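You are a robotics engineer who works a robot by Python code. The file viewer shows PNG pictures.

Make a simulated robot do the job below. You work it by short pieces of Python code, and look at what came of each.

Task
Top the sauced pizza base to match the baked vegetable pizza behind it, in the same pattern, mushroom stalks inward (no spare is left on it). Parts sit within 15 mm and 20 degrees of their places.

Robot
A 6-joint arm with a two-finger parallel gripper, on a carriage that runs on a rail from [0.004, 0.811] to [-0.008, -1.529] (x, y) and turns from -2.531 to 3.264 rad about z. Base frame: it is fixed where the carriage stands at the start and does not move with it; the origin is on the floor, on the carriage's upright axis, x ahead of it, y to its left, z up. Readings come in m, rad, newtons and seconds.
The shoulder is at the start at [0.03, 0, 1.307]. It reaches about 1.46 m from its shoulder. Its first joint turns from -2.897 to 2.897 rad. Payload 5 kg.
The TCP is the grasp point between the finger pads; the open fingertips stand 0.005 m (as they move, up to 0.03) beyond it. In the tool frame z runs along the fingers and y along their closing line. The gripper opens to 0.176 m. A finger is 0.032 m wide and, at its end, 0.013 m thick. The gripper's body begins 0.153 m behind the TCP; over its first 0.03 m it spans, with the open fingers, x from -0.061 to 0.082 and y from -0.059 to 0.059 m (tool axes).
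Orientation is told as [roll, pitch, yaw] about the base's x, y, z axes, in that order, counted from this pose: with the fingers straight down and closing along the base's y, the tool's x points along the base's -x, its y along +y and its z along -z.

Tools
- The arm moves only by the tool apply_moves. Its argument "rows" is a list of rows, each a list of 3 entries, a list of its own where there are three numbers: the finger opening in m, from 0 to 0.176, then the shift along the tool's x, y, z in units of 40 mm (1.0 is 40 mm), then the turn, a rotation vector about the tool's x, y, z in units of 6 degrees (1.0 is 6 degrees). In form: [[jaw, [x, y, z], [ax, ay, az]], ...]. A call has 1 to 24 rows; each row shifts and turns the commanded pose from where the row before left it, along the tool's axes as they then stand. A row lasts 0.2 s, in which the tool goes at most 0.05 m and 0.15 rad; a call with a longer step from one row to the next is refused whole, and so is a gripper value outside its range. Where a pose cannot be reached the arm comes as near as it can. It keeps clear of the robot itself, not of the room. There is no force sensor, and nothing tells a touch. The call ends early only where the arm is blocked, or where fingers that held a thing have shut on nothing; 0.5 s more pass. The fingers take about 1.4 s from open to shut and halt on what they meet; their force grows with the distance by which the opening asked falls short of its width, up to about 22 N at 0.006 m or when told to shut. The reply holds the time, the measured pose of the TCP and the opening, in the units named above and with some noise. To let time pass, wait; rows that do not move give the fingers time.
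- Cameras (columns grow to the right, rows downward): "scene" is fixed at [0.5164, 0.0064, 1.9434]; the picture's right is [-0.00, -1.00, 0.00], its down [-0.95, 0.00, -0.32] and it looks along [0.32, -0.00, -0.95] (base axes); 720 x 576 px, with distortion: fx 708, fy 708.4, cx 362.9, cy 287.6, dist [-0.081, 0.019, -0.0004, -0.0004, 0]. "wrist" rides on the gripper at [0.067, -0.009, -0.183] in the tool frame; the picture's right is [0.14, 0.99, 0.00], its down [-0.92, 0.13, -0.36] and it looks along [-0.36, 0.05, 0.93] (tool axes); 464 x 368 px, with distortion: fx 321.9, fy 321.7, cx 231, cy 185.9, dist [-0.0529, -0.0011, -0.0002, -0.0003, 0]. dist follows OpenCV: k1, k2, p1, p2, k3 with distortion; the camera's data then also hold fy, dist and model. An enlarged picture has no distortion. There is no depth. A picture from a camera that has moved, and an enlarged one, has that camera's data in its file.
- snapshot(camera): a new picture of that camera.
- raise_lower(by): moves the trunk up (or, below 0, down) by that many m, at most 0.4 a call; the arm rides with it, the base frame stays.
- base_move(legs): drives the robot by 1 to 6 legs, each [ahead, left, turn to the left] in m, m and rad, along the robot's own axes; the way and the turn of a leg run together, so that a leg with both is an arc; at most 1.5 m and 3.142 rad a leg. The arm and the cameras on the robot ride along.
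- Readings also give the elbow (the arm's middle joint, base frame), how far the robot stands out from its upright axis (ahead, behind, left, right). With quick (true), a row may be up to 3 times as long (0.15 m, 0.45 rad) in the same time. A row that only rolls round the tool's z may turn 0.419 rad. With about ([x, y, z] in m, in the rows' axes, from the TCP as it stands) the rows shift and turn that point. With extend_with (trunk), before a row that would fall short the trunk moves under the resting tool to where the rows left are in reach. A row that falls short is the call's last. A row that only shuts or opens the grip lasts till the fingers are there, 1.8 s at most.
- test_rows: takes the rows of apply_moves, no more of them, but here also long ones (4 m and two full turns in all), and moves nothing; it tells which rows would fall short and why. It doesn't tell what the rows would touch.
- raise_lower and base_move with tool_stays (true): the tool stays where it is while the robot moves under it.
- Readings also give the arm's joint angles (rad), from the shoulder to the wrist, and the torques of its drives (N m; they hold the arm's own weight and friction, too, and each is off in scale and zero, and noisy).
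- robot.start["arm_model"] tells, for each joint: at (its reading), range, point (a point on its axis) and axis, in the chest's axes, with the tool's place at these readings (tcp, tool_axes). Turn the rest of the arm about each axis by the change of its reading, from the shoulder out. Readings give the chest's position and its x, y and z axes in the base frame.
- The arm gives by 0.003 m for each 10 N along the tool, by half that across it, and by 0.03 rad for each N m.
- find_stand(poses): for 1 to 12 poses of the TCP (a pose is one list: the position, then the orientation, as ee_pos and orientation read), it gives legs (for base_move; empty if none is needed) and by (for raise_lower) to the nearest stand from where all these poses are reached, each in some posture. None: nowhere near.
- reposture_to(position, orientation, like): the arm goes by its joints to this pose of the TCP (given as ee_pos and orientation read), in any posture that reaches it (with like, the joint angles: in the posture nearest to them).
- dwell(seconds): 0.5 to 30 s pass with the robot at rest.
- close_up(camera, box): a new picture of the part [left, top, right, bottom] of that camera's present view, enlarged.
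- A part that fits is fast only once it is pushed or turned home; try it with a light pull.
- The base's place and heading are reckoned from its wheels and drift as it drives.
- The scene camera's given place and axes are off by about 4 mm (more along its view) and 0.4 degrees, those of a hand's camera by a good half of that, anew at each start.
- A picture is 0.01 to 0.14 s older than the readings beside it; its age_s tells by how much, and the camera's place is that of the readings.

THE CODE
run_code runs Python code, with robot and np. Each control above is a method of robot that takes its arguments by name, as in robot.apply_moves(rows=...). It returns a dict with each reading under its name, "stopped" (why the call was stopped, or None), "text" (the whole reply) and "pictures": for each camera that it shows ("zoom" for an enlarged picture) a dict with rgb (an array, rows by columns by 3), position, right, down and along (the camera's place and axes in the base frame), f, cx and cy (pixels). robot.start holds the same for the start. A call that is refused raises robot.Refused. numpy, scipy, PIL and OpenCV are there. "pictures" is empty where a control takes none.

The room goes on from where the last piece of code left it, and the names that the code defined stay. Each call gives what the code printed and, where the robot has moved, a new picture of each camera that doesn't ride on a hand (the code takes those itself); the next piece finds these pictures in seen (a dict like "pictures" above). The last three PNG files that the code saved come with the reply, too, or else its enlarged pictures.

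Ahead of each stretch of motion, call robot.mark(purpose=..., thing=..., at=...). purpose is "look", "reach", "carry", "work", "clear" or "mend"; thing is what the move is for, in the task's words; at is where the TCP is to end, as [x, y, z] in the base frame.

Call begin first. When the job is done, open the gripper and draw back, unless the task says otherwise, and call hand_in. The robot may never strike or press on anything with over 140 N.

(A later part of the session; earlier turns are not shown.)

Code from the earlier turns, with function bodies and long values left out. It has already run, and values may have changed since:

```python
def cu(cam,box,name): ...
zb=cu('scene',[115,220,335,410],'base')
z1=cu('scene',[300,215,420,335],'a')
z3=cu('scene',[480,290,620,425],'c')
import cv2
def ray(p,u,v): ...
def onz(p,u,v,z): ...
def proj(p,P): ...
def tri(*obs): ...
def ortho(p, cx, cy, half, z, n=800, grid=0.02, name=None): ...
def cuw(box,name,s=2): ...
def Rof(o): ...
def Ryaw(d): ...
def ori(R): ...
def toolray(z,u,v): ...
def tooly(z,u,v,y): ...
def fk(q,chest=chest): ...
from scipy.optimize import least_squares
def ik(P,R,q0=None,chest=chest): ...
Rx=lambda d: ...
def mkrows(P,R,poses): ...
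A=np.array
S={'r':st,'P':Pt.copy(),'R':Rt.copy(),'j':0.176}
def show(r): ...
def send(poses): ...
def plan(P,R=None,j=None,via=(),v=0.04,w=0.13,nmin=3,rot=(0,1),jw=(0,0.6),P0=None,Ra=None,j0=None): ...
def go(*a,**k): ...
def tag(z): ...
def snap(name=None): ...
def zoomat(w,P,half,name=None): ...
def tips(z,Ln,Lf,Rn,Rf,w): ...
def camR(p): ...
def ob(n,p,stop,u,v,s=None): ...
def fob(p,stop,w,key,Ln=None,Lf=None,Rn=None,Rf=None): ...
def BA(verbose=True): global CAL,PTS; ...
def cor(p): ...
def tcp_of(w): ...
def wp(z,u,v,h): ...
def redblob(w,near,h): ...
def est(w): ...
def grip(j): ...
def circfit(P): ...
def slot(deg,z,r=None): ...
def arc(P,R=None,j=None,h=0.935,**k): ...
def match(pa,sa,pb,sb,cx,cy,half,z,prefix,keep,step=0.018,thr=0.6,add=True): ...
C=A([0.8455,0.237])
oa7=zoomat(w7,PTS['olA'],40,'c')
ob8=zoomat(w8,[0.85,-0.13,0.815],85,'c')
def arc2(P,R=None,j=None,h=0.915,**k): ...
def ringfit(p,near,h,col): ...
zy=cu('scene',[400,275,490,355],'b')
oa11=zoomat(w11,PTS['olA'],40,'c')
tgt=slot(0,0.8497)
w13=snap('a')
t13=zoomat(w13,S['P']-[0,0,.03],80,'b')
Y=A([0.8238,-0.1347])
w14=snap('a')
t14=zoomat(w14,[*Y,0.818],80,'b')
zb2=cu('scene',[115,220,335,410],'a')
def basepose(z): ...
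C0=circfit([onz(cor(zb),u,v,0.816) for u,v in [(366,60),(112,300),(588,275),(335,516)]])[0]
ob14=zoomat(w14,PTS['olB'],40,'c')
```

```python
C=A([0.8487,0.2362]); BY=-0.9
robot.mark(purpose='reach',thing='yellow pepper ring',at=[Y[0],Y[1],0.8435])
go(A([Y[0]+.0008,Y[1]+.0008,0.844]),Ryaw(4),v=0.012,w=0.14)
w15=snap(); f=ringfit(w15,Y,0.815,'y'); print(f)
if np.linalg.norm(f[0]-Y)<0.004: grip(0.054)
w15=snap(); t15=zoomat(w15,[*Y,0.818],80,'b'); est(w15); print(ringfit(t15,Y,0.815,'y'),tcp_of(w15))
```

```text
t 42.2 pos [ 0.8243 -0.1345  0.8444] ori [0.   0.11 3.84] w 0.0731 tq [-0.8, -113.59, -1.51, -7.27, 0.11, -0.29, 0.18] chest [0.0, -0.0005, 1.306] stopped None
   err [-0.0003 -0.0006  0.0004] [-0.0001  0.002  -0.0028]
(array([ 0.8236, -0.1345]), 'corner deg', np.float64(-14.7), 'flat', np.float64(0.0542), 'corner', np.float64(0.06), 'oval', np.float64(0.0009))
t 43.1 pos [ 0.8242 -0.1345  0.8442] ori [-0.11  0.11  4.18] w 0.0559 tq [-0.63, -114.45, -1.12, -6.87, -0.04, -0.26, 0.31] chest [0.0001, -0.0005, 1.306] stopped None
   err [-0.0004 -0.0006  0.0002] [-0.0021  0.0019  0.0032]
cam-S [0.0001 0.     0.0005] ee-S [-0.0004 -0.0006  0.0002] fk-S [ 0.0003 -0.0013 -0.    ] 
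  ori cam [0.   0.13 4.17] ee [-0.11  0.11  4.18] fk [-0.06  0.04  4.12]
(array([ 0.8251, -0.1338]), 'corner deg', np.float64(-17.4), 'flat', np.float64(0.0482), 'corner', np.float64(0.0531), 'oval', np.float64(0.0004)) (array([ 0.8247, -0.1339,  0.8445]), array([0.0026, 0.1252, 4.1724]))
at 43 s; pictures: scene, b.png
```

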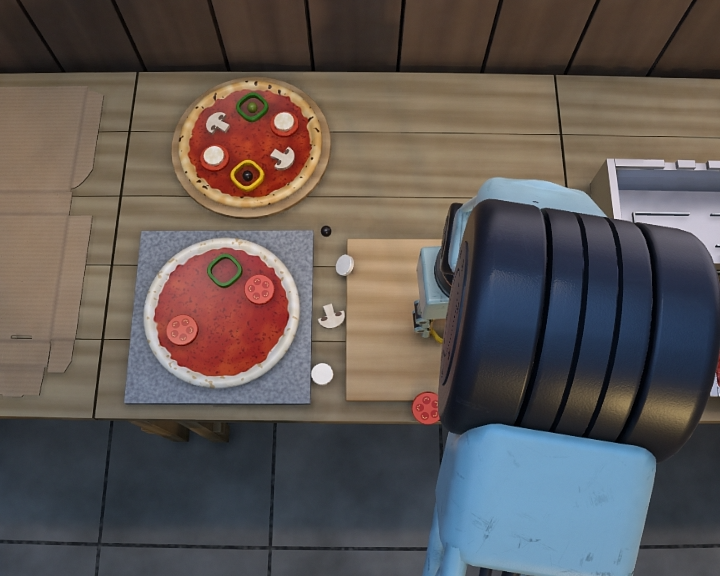

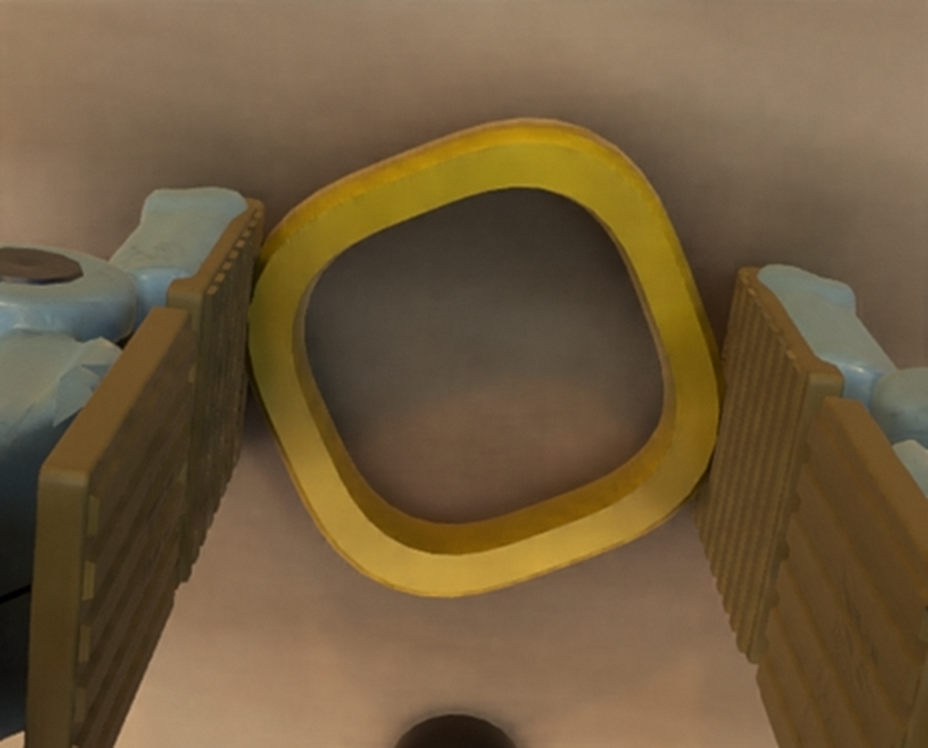

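```python
tgt=slot(180+BY/2,0.8503)
robot.mark(purpose='carry',thing='yellow pepper ring',at=tgt.tolist())
send(arc2(tgt,Ryaw(20),h=0.92))
w16=snap('a'); t16=zoomat(w16,S['P']-[0,0,.03],80,'b'); est(w16); print(ringfit(t16,tgt,0.821,'y'),tgt)
ortho(cor(w16),C[0],C[1],0.16,0.824,name='c');
```

```text
t 46.9 pos [0.778  0.2364 0.8498] ori [-0.11  0.06 19.88] w 0.0559 tq [-0.62, -112.62, -1.11, -6.22, 0.07, -0.3, 0.28] chest [0.0002, -0.0004, 1.306] stopped None
   err [-0.0007 -0.0003 -0.0005] [-0.0022  0.0003 -0.0021]
cam-S [ 0.0003 -0.0016  0.0013] ee-S [-0.0007 -0.0003 -0.0005] fk-S [ 0.0001  0.     -0.0006] 
  ori cam [-0.11  0.11 19.98] ee [-0.11  0.06 19.88] fk [-0.1   0.14 20.04]
(array([0.7703, 0.2316]), 'corner deg', np.float64(8.9), 'flat', np.float64(0.0336), 'corner', np.float64(0.0372), 'oval', np.float64(0.0019)) [0.7787 0.2367 0.8503]
at 47 s; pictures: scene, a.png, b.png, c.png
```

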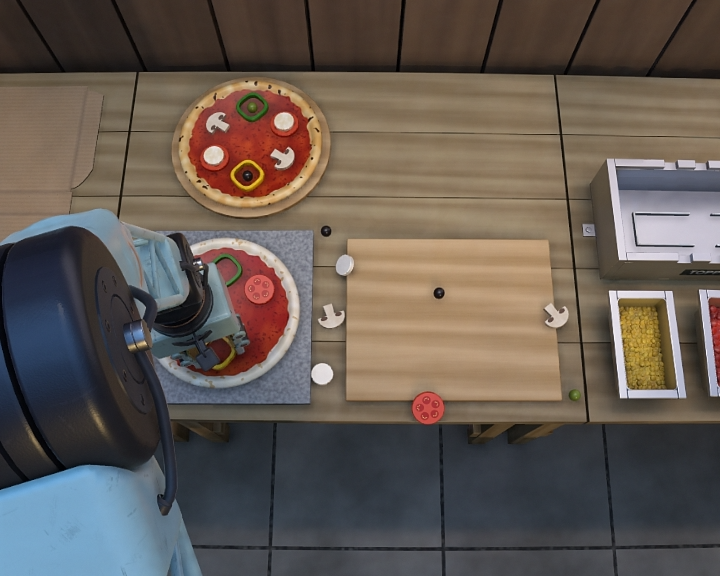

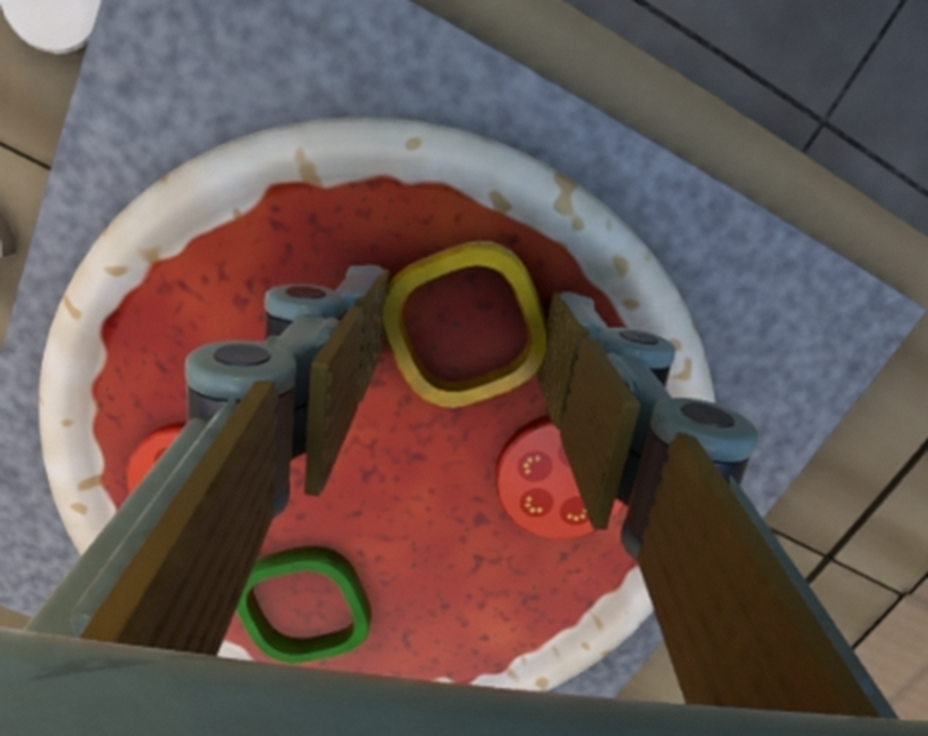

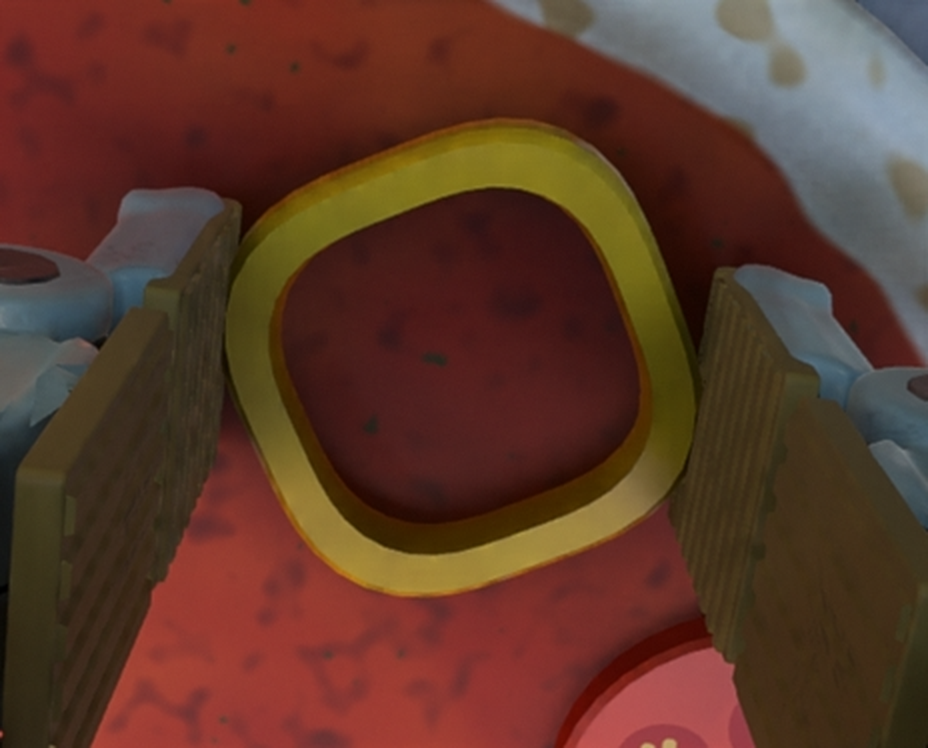

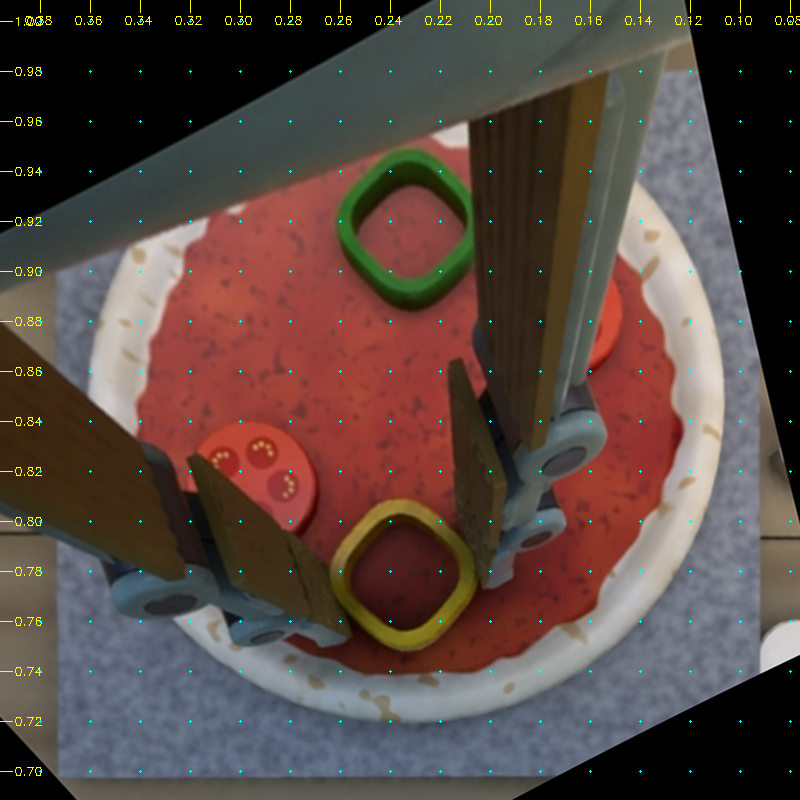

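```python
robot.mark(purpose='clear',thing='yellow pepper ring',at=tgt.tolist())
grip(0.064)
th,ph=np.meshgrid(np.linspace(0,2*np.pi,120),np.linspace(0,np.pi/2,40))
def domebox(p,s,x,y,z,a,h):
    P=np.stack([x+a*np.cos(th)*np.cos(ph),y+a*np.sin(th)*np.cos(ph),z+h*np.sin(ph)],-1).reshape(-1,3)
    uv=(proj(cor(p),P)+.5)*s-.5; return A([uv[:,0].min(),uv[:,0].max(),uv[:,1].min(),uv[:,1].max()])
for nm,ob_,x0 in [('A',[(oa7,2,[185,522,227,506]),(oa11,2,[527,849,209,474]),(z1,1,[170,222,51,105])],[.996,.066,.798,.0095,.013]),('B',[(ob14,2,[351,621,209,492]),(zy,1,[276,357,89,173]),(ob8,2,[275,424,478,609])],[.881,-.126,.81,.0095,.013])]:
    s=least_squares(lambda x:np.concatenate([(domebox(p,k,*x)-b)/(b[1]-b[0]) for p,k,b in ob_]),x0,x_scale=1e-3); print(nm,s.x,s.fun)
s=least_squares(lambda x:domebox(z3,1,x[0],x[1],0.798,x[2],.014)-[437,490,423,473],[.71,-.34,.0095],x_scale=1e-3); print('green',s.x,s.fun)
print('board edge',onz(cor(z3),409,468,0.81),onz(cor(z3),390,225,0.81), 'table edge',onz(cor(z3),460,561,0.798))
w16=snap('a')
```

```text
t 47.4 pos [0.7779 0.2363 0.85  ] ori [-0.11  0.06 19.88] w 0.0634 tq [-0.47, -111.63, -1.14, -6.08, 0.04, -0.27, 0.36] chest [0.0001, -0.0005, 1.306] stopped None
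   err [-0.0008 -0.0004 -0.0003] [-0.0022  0.0003 -0.0021]
A [0.9983 0.0658 0.7976 0.0094 0.0168] [ 0.0313  0.0282 -0.0037 -0.0091  0.0116  0.0134  0.0222  0.0225  0.0348
  0.0354 -0.0116 -0.0061]
B [ 0.8819 -0.126   0.8094  0.0095  0.0165] [-0.0014 -0.0041  0.0023  0.0015 -0.0186 -0.0058  0.0046 -0.0041 -0.0093
 -0.007  -0.0078 -0.0124]
green [ 0.7119 -0.3442  0.0096] [ 0.3187 -0.3171 -0.3121  0.3114]
board edge [ 0.7023 -0.3196  0.81  ] [ 0.7967 -0.3204  0.81  ] table edge [ 0.6691 -0.3393  0.798 ]
at 47 s; pictures: scene, a.png
```

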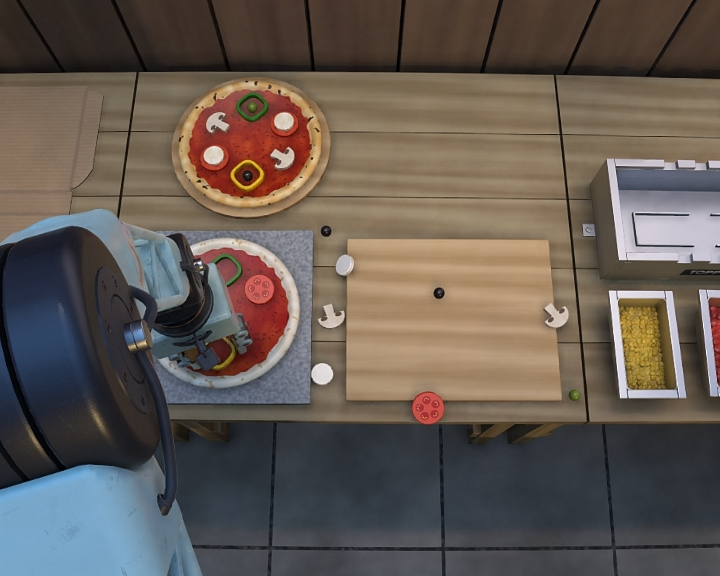

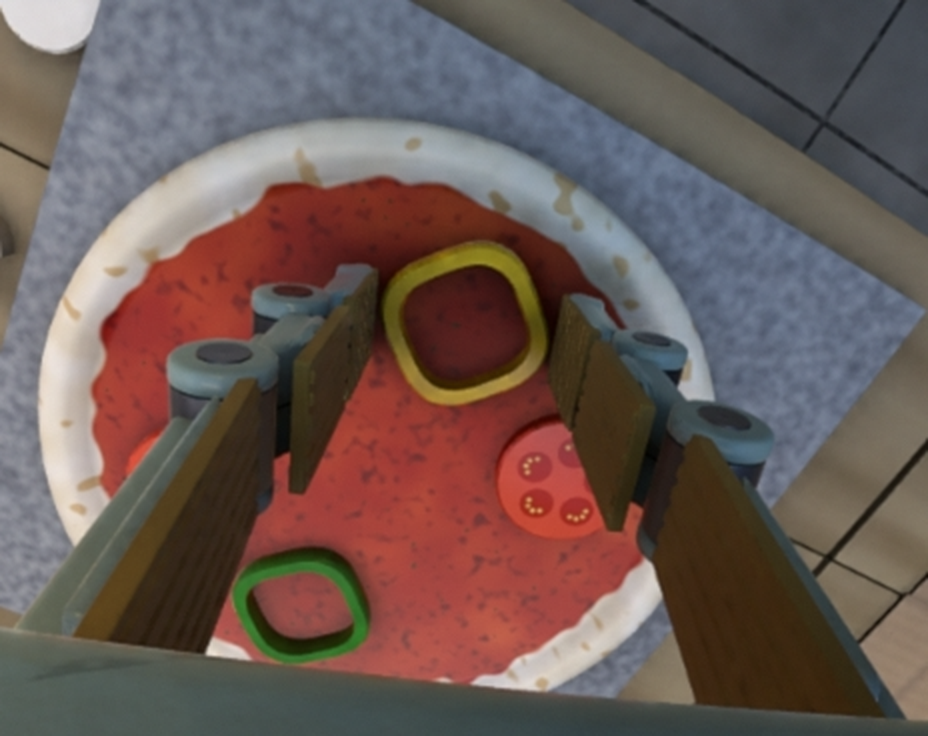

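```python
OB=A([0.8819,-0.126])
robot.mark(purpose='reach',thing='black olive',at=[OB[0],OB[1],0.8475])
send(arc([OB[0],OB[1],0.87],j=0.036,h=0.92,jw=(0.3,0.6)))
w17=snap('a'); t17=zoomat(w17,[*OB,0.825],60,'b'); est(w17)
zb3=cu('scene',[115,220,335,410],'c'); print(basepose(zb3)); print(ringfit(zb3,slot(180,0),0.821,'y'))
```

```text
t 51.1 pos [ 0.8806 -0.1276  0.871 ] ori [-0.06 -0.11 19.94] w 0.0365 tq [-1.94, -117.75, -1.52, -8.1, -0.11, -0.24, 0.36] chest [0.0002, -0.0006, 1.306] stopped None
   err [-0.0013 -0.0016  0.001 ] [-0.0003 -0.0022 -0.0011]
cam-S [-0.0009 -0.0025  0.0011] ee-S [-0.0013 -0.0016  0.001 ] fk-S [-0.0004 -0.0009  0.0002] 
  ori cam [-0.03 -0.07 19.95] ee [-0.06 -0.11 19.94] fk [-0.08 -0.13 20.12]
c (579, 720, 3) {'position': array([0.5164, 0.0064, 1.9434]), 'right': array([-0.0008, -1.    ,  0.    ]), 'down': array([-0.9469,  0.0008, -0.3215]), 'along': array([ 0.3215, -0.0003, -0.9469]), 'f': 2132.1, 'cx': 779.7, 'cy': 205.5, 'age_s': 0.13}
(array([0.8487, 0.2362]), np.float64(-0.9296738338664315), 94, np.float64(1.0000770787082955))
(array([0.7777, 0.237 ]), 'corner deg', np.float64(5.3), 'flat', np.float64(0.0529), 'corner', np.float64(0.0595), 'oval', np.float64(0.0002))
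at 51 s; pictures: scene, a.png, b.png, c.png
```

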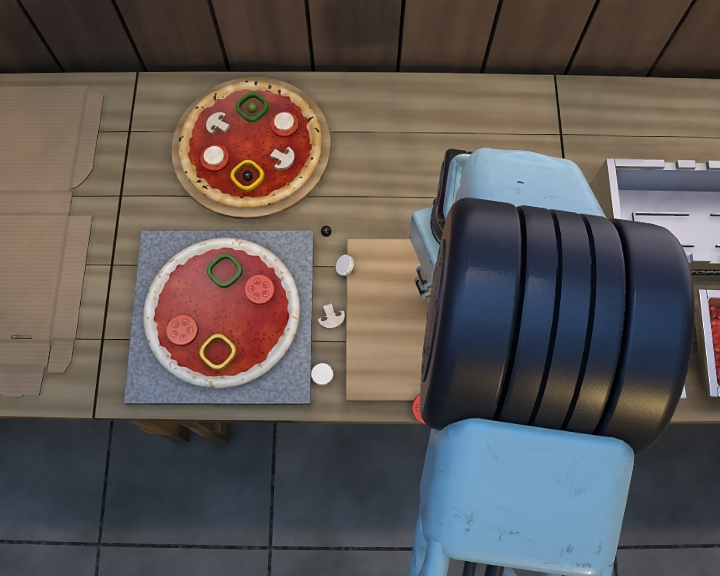

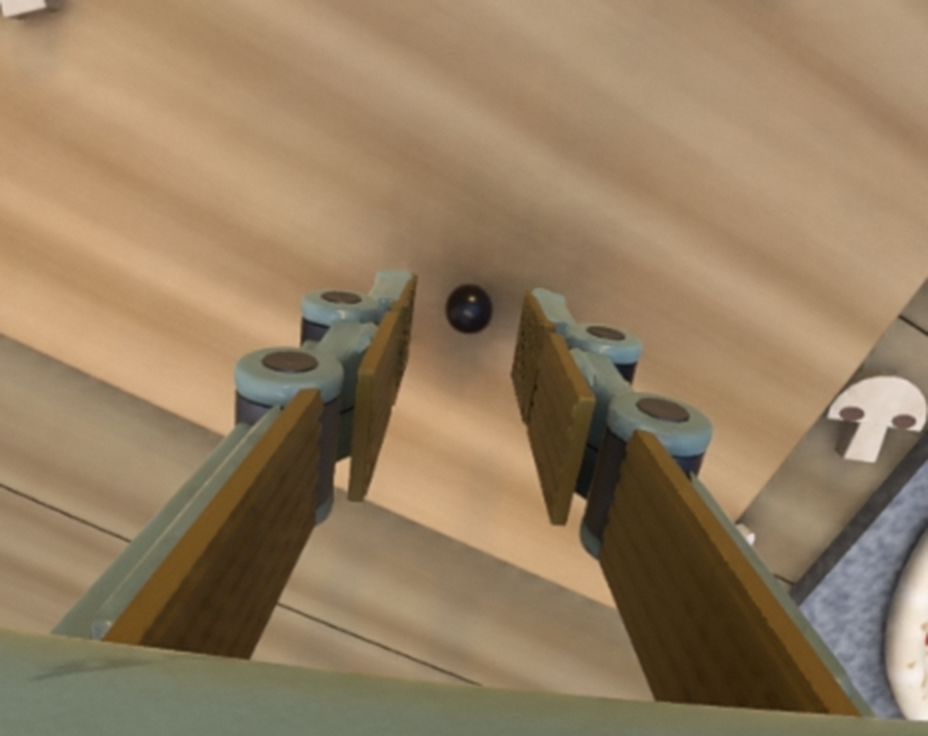

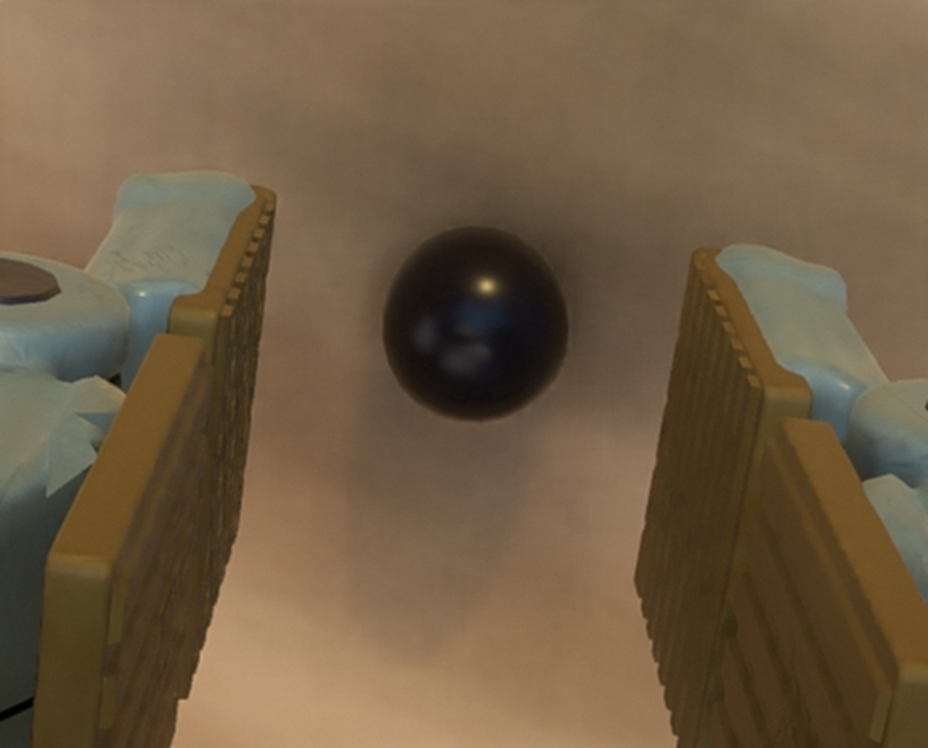

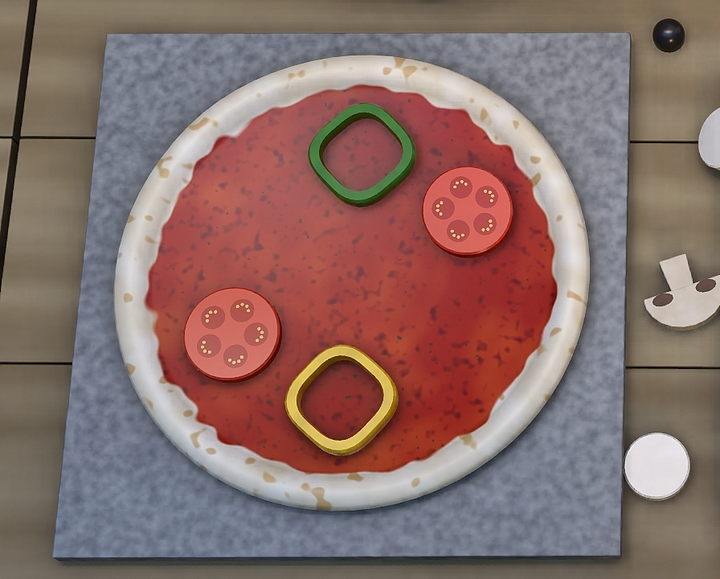

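```python
def olive(p,box,z,x0,s=2,fitz=False):
    if fitz: return least_squares(lambda x:domebox(p,s,*x,.0095,.0165)-box,[*x0,z],x_scale=1e-3).x
    return least_squares(lambda x:domebox(p,s,x[0],x[1],z,x[2],.0165)-box,[*x0,.0095],x_scale=1e-3).x
o_=olive(t17,[383,569,227,421],0.81,OB); print(o_, tcp_of(w17))
print(tips(t17,(276,195),(240,517),(693,254),(635,580),0.0365))
robot.mark(purpose='reach',thing='black olive',at=[OB[0],OB[1],0.847])
ps=plan(A([OB[0]+.0005,OB[1]+.001,0.847]),v=0.012)
send(ps+[(ps[-1][0],ps[-1][1],0.015)])
w18=snap(); t18=zoomat(w18,[*OB,0.818],60,'b'); est(w18)
```

```text
[ 0.8821 -0.1261  0.0095] (array([ 0.881 , -0.1285,  0.8711]), array([-0.0343, -0.0732, 19.9488]))
[(array([ 0.0178, -0.0171,  0.0273]), array([0.0177, 0.0194, 0.0273])), (array([-0.0122, -0.017 ,  0.0278]), array([-0.0132,  0.0195,  0.0278]))]
t 52.6 pos [ 0.8823 -0.1251  0.8485] ori [-0.11 -0.11 19.94] w 0.0171 tq [-0.87, -113.46, -1.24, -8.04, -0.15, -0.12, 0.41] chest [0.0, -0.0005, 1.306] stopped None
   err [-0.0001 -0.0001  0.0015] [-0.0012 -0.0026 -0.0011]
cam-S [-0.0006 -0.0002  0.0002] ee-S [-0.0001 -0.0001  0.0015] fk-S [-0.0005  0.0003  0.0001] 
  ori cam [-0.07 -0.01 20.02] ee [-0.11 -0.11 19.94] fk [-0.1  -0.06 19.99]
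at 53 s; pictures: scene, b.png
```

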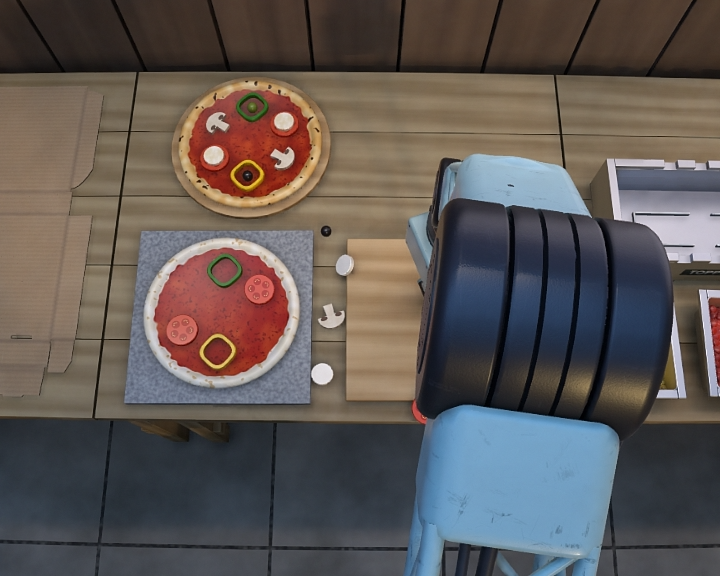

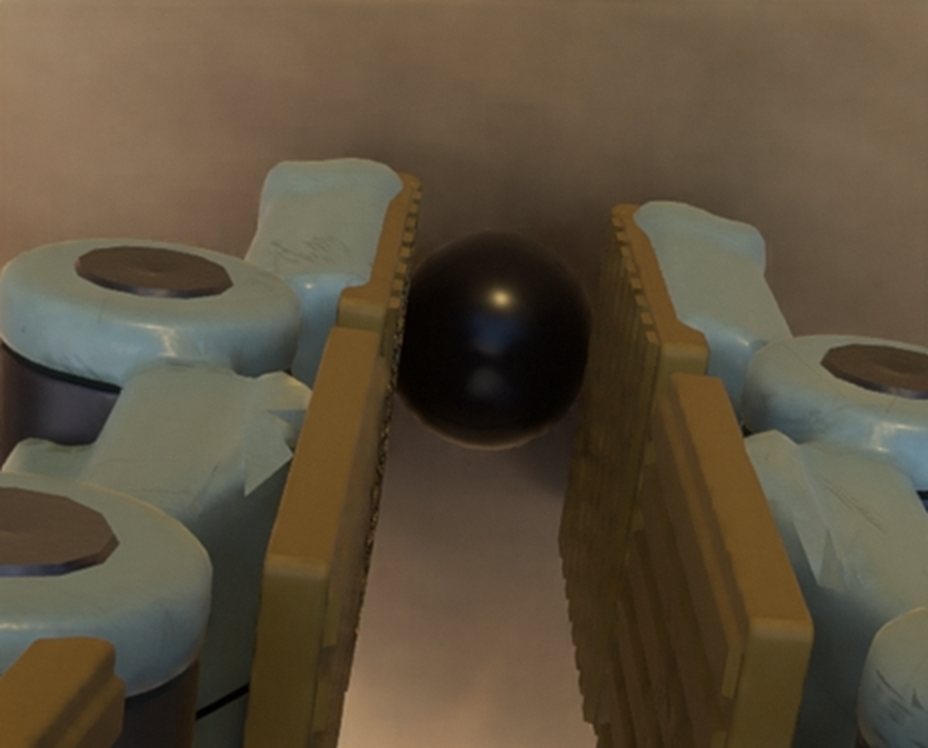

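```python
tgt=A([0.7783,0.237,0.8572])
robot.mark(purpose='carry',thing='black olive',at=tgt.tolist())
send(arc2(tgt,h=0.92))
w19=snap('a'); t19=zoomat(w19,S['P']-[0,0,.03],70,'b'); est(w19)
```

```text
t 56.2 pos [0.7772 0.2368 0.857 ] ori [-0.17  0.06 20.11] w 0.0158 tq [-1.09, -112.47, -1.6, -6.41, -0.04, -0.12, 0.33] chest [0.0002, -0.0005, 1.306] stopped None
   err [-0.0011 -0.0002 -0.0002] [-0.0032 -0.0001  0.0019]
cam-S [-0.0009 -0.0026 -0.0007] ee-S [-0.0011 -0.0002 -0.0002] fk-S [-0.0004 -0.0007 -0.0004] 
  ori cam [-0.19  0.06 19.9 ] ee [-0.17  0.06 20.11] fk [-0.15  0.03 20.09]
at 56 s; pictures: scene, a.png, b.png
```

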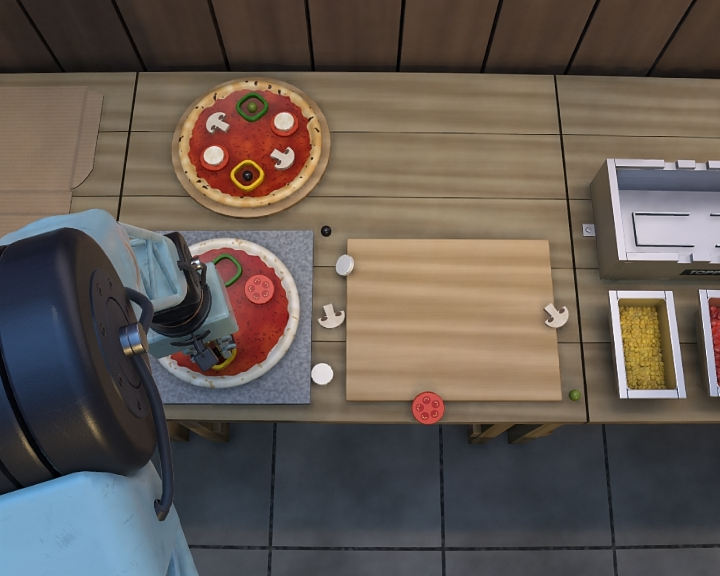

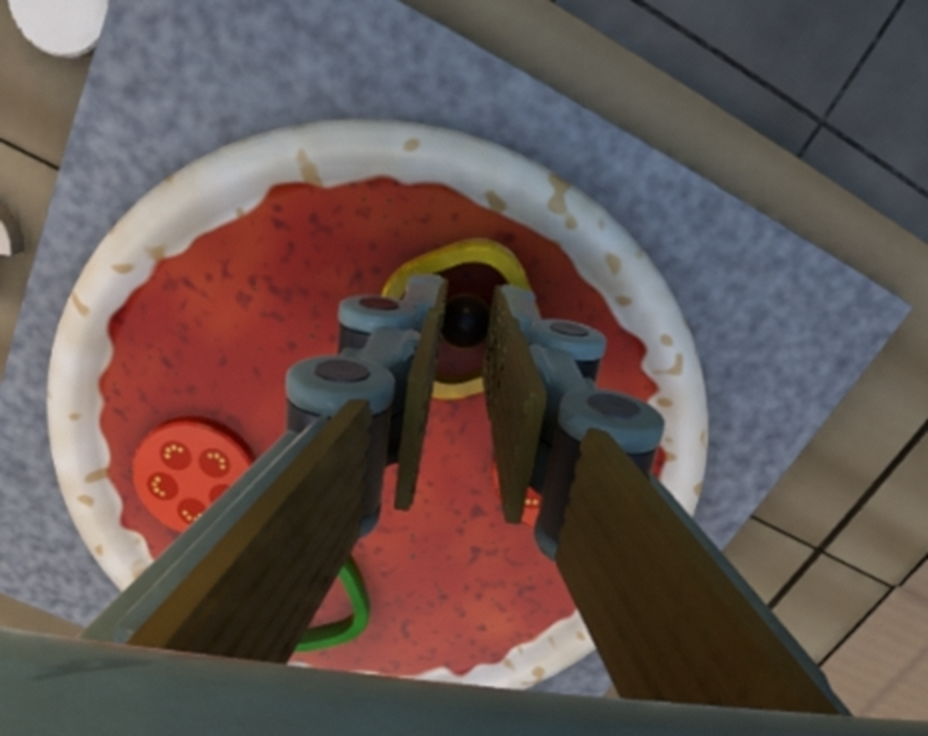

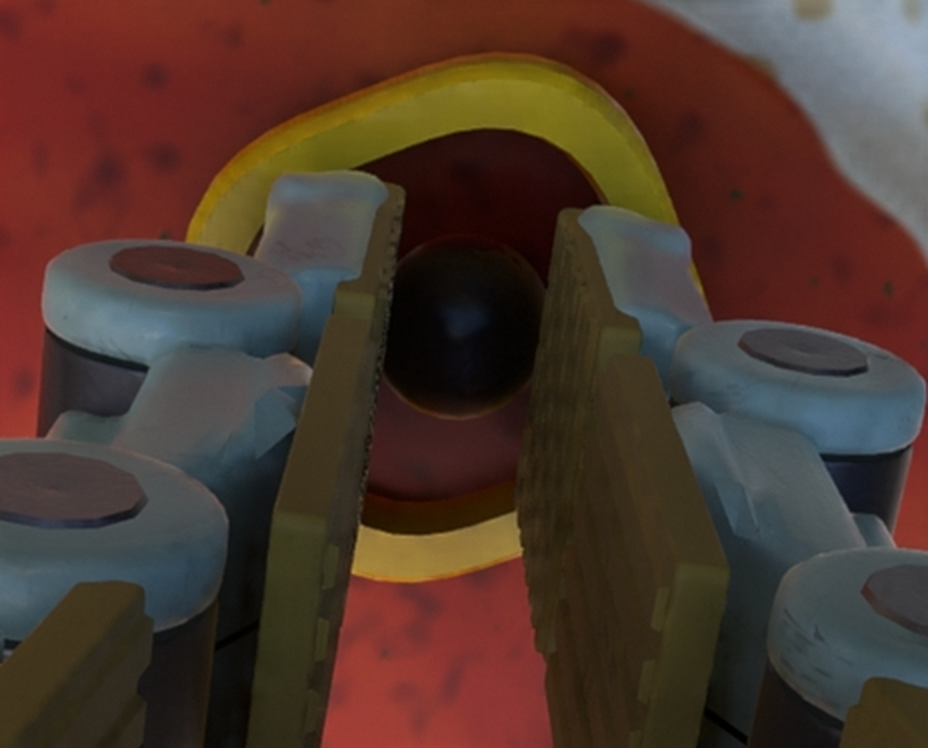

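```python
robot.mark(purpose='clear',thing='black olive',at=tgt.tolist())
grip(0.027)
w19=snap(); t19=zoomat(w19,S['P']-[0,0,.03],70,'c')
OG=A([0.7119,-0.3442])
robot.mark(purpose='reach',thing='green olive',at=[OG[0],OG[1],0.835])
ps=arc([OG[0],OG[1],0.862],Ryaw(90),j=0.036,h=0.925,jw=(0.3,0.6)); print(len(ps))
if len(ps)>24: ps=arc([OG[0],OG[1],0.862],Ryaw(90),j=0.036,h=0.925,jw=(0.3,0.6),v=0.045)
send(ps)
w20=snap('a'); t20=zoomat(w20,[*OG,0.815],60,'b'); est(w20)
```

```text
t 56.7 pos [0.7772 0.2368 0.8572] ori [-0.17  0.06 20.11] w 0.0267 tq [-1.25, -112.2, -2.04, -6.54, 0.02, -0.13, 0.4] chest [0.0001, -0.0005, 1.306] stopped None
   err [-0.0011 -0.0002  0.    ] [-0.0032 -0.0001  0.0019]
23
t 61.7 pos [ 0.7098 -0.3446  0.8615] ori [-0.34 -0.17 89.9 ] w 0.0356 tq [-0.53, -110.38, -0.86, -6.06, 0.05, -0.29, 0.14] chest [0.0002, -0.0005, 1.306] stopped None
   err [-0.0021 -0.0004 -0.0005] [ 0.003  -0.006  -0.0018]
cam-S [-0.0011 -0.0013 -0.0021] ee-S [-0.0021 -0.0004 -0.0005] fk-S [-0.0015 -0.0009 -0.0008] 
  ori cam [-0.3  -0.07 89.83] ee [-0.34 -0.17 89.9 ] fk [-0.29 -0.1  90.  ]
at 62 s; pictures: scene, c.png, a.png, b.png
```

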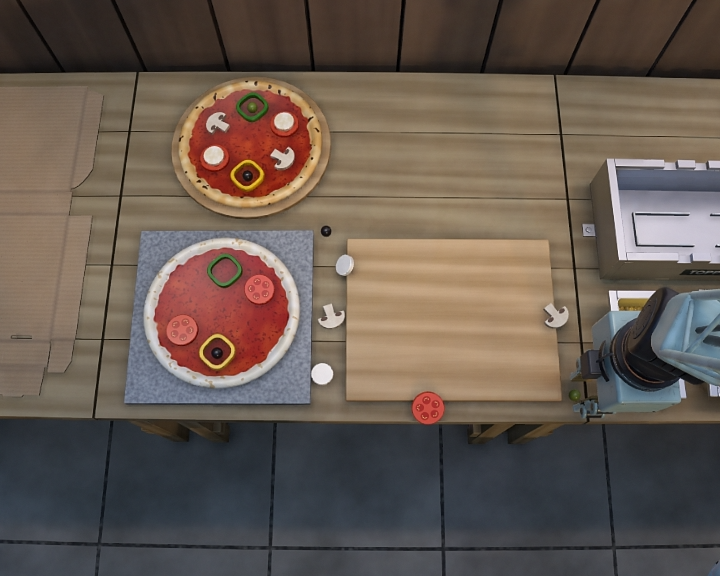

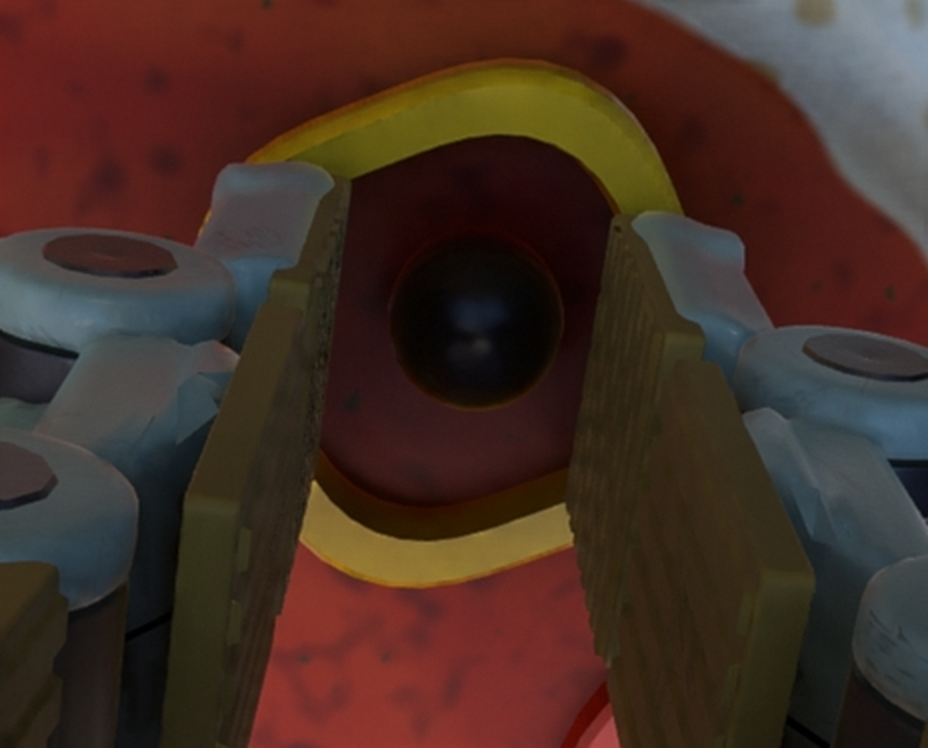

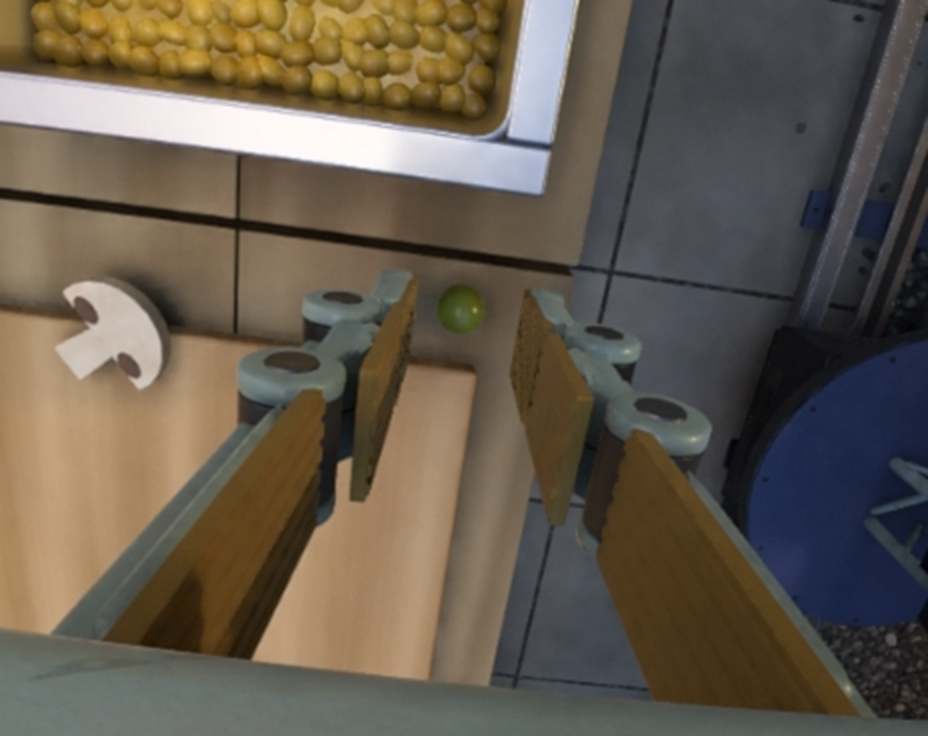

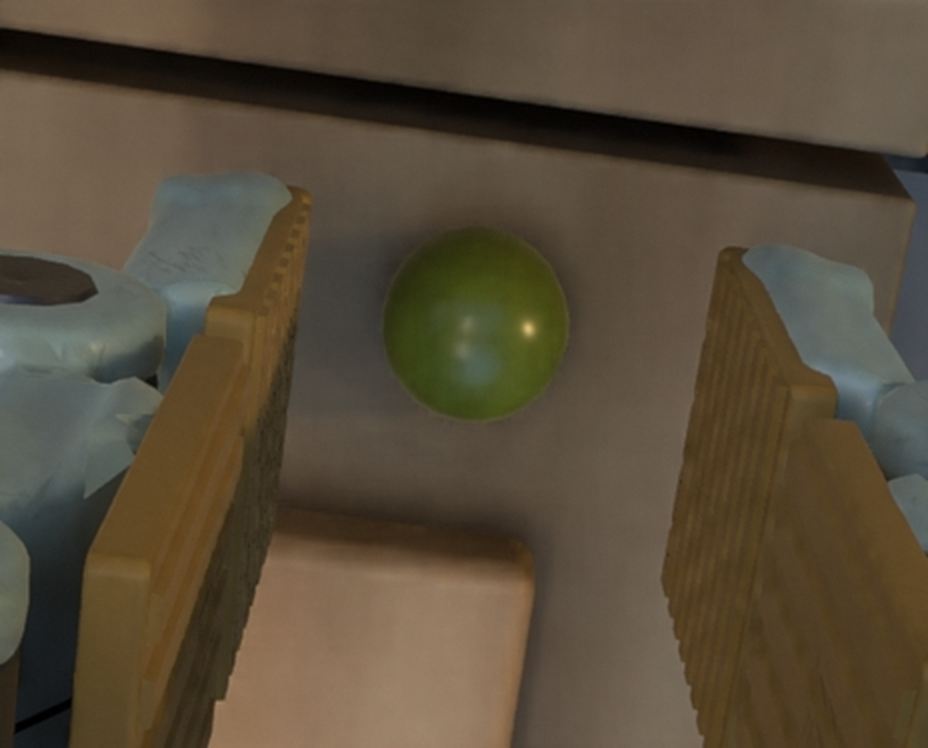

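```python
o_=olive(t20,[383,569,227,422],0.798,OG); print(o_, tcp_of(w20))
mb20=zoomat(w20,[0.845,-0.315,0.818],50,'c')
robot.mark(purpose='reach',thing='green olive',at=[OG[0],OG[1],0.8358])
ps=plan(A([OG[0]+.0012,OG[1],0.8358]),v=0.013)
send(ps+[(ps[-1][0],ps[-1][1],0.015)])
w21=snap(); t21=zoomat(w21,[*OG,0.806],60,'b'); est(w21)
```

```text
[ 0.7122 -0.3429  0.0095] (array([ 0.7108, -0.3455,  0.8599]), array([-0.2985, -0.0742, 89.8257]))
t 63.1 pos [ 0.7113 -0.3448  0.8356] ori [-0.11 -0.06 89.73] w 0.0177 tq [-0.39, -110.23, -1.1, -5.99, 0.01, -0.41, 0.41] chest [0.0, -0.0004, 1.306] stopped None
   err [-0.0018 -0.0006 -0.0002] [ 0.001  -0.002  -0.0048]
cam-S [-0.0015 -0.002  -0.0004] ee-S [-0.0018 -0.0006 -0.0002] fk-S [-0.0004 -0.0007 -0.0014] 
  ori cam [-0.1  -0.13 89.79] ee [-0.11 -0.06 89.73] fk [-0.26 -0.04 89.93]
at 63 s; pictures: scene, c.png, b.png
```

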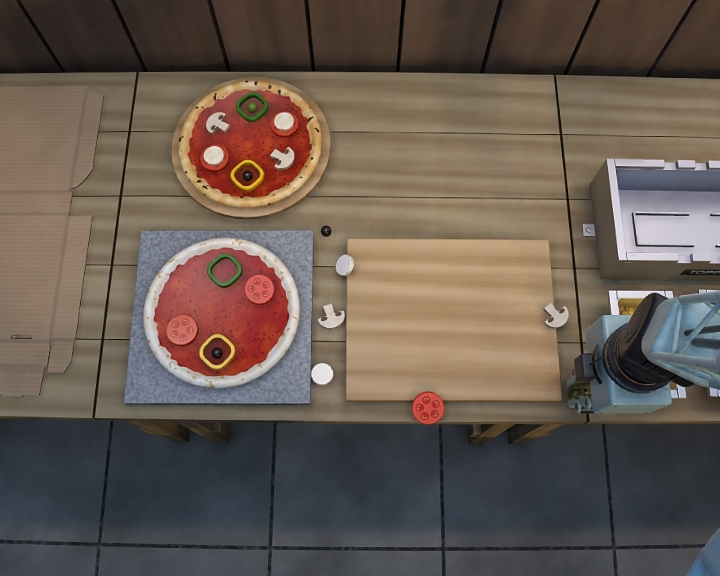

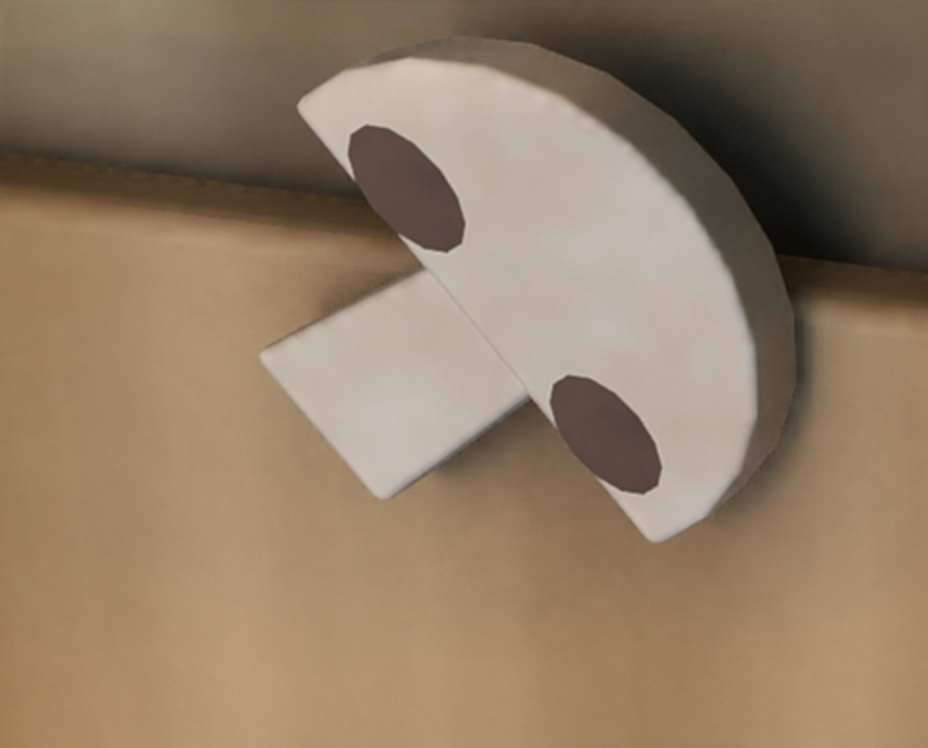

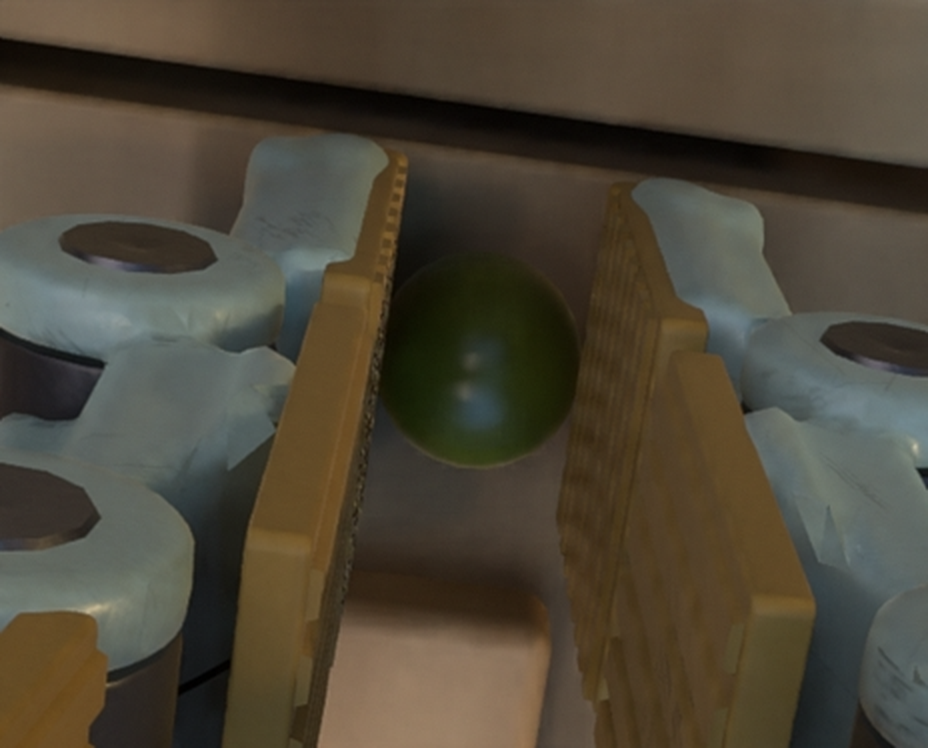

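```python
tgt=A([0.919,0.2332,0.8572])
robot.mark(purpose='carry',thing='green olive',at=tgt.tolist())
ps=arc2(tgt,h=0.925,v=0.043); print(len(ps)); send(ps)
w22=snap('a'); t22=zoomat(w22,S['P']-[0,0,.03],70,'b'); est(w22)
```

```text
23
t 64.3 pos [ 0.7172 -0.3367  0.8762] ori [ 0.17  0.11 89.78] w 0.0146 tq [-2.4, -109.87, -1.19, -6.11, -0.12, -0.25, 0.52] chest [0.0002, -0.0008, 1.306] stopped stopped in row 4: the held thing left the tool; the commanded pose is now the measured one
   err [-0.2018 -0.5699  0.019 ] [-0.002   0.003  -0.0038]
clock: 64.3
ee_pos: [0.7172, -0.3367, 0.8762]
orientation: [0.003, 0.002, 1.567]
width: 0.0146
joint angles: [0.454, 0.972, 0.0, 1.824, -0.007, 0.346, -2.014]
joint torques: [-2.4, -109.87, -1.19, -6.11, -0.12, -0.25, 0.52]
elbow: [0.5362, -0.2482, 1.6364]
joints allow a turn about the tool's z of: [5.061, -0.873]
trunk travel left (down, up): [-0.274, 0.076]
robot x, y, heading: [-0.0026, 0.0017, -0.001]
stands out: [0.785, 0.247, 1.042, 1.76]
chest position: [0.0002, -0.0008, 1.306]
chest axes: [[1.0, -0.0001, -0.0001], [0.0001, 1.0, 0.0002], [0.0001, -0.0002, 1.0]]
stopped in row 4: the held thing left the tool; the commanded pose is now the measured one
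Traceback (most recent call last):
  File "code45", line 3, in <module>
    ps=arc2(tgt,h=0.925,v=0.043); print(len(ps)); send(ps)
                                                  ~~~~^^^^
  File "code12", line 13, in send
    print(r['text']); S.update(P=A(r['ee_pos']),R=Rof(r['orientation'])); raise RuntimeError('stopped')
                                                                          ^^^^^^^^^^^^^^^^^^^^^^^^^^^^^
RuntimeError: stopped
at 64 s; pictures: scene
```

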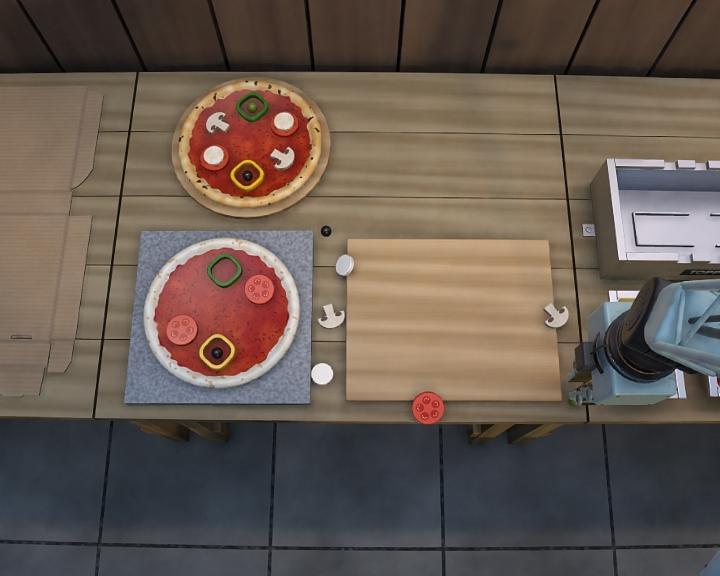

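```python
w22=snap('a'); t22=zoomat(w22,[*OG,0.81],60,'b'); est(w22)
zo=cu('scene',[530,360,620,430],'c')
```

```text
cam-S [-0.0006 -0.0006 -0.0004] ee-S [0. 0. 0.] fk-S [-0.0014  0.0011 -0.0005] 
  ori cam [ 0.13  0.17 89.83] ee [ 0.17  0.11 89.78] fk [ 0.08  0.12 89.77]
c (579, 720, 3) {'position': array([0.5164, 0.0064, 1.9434]), 'right': array([-0.0008, -1.    ,  0.    ]), 'down': array([-0.9469,  0.0008, -0.3215]), 'along': array([ 0.3215, -0.0003, -0.9469]), 'f': 5493.5, 'cx': -1304.3, 'cy': -553.6, 'age_s': 0.106}
at 64 s; pictures: a.png, b.png, c.png
```

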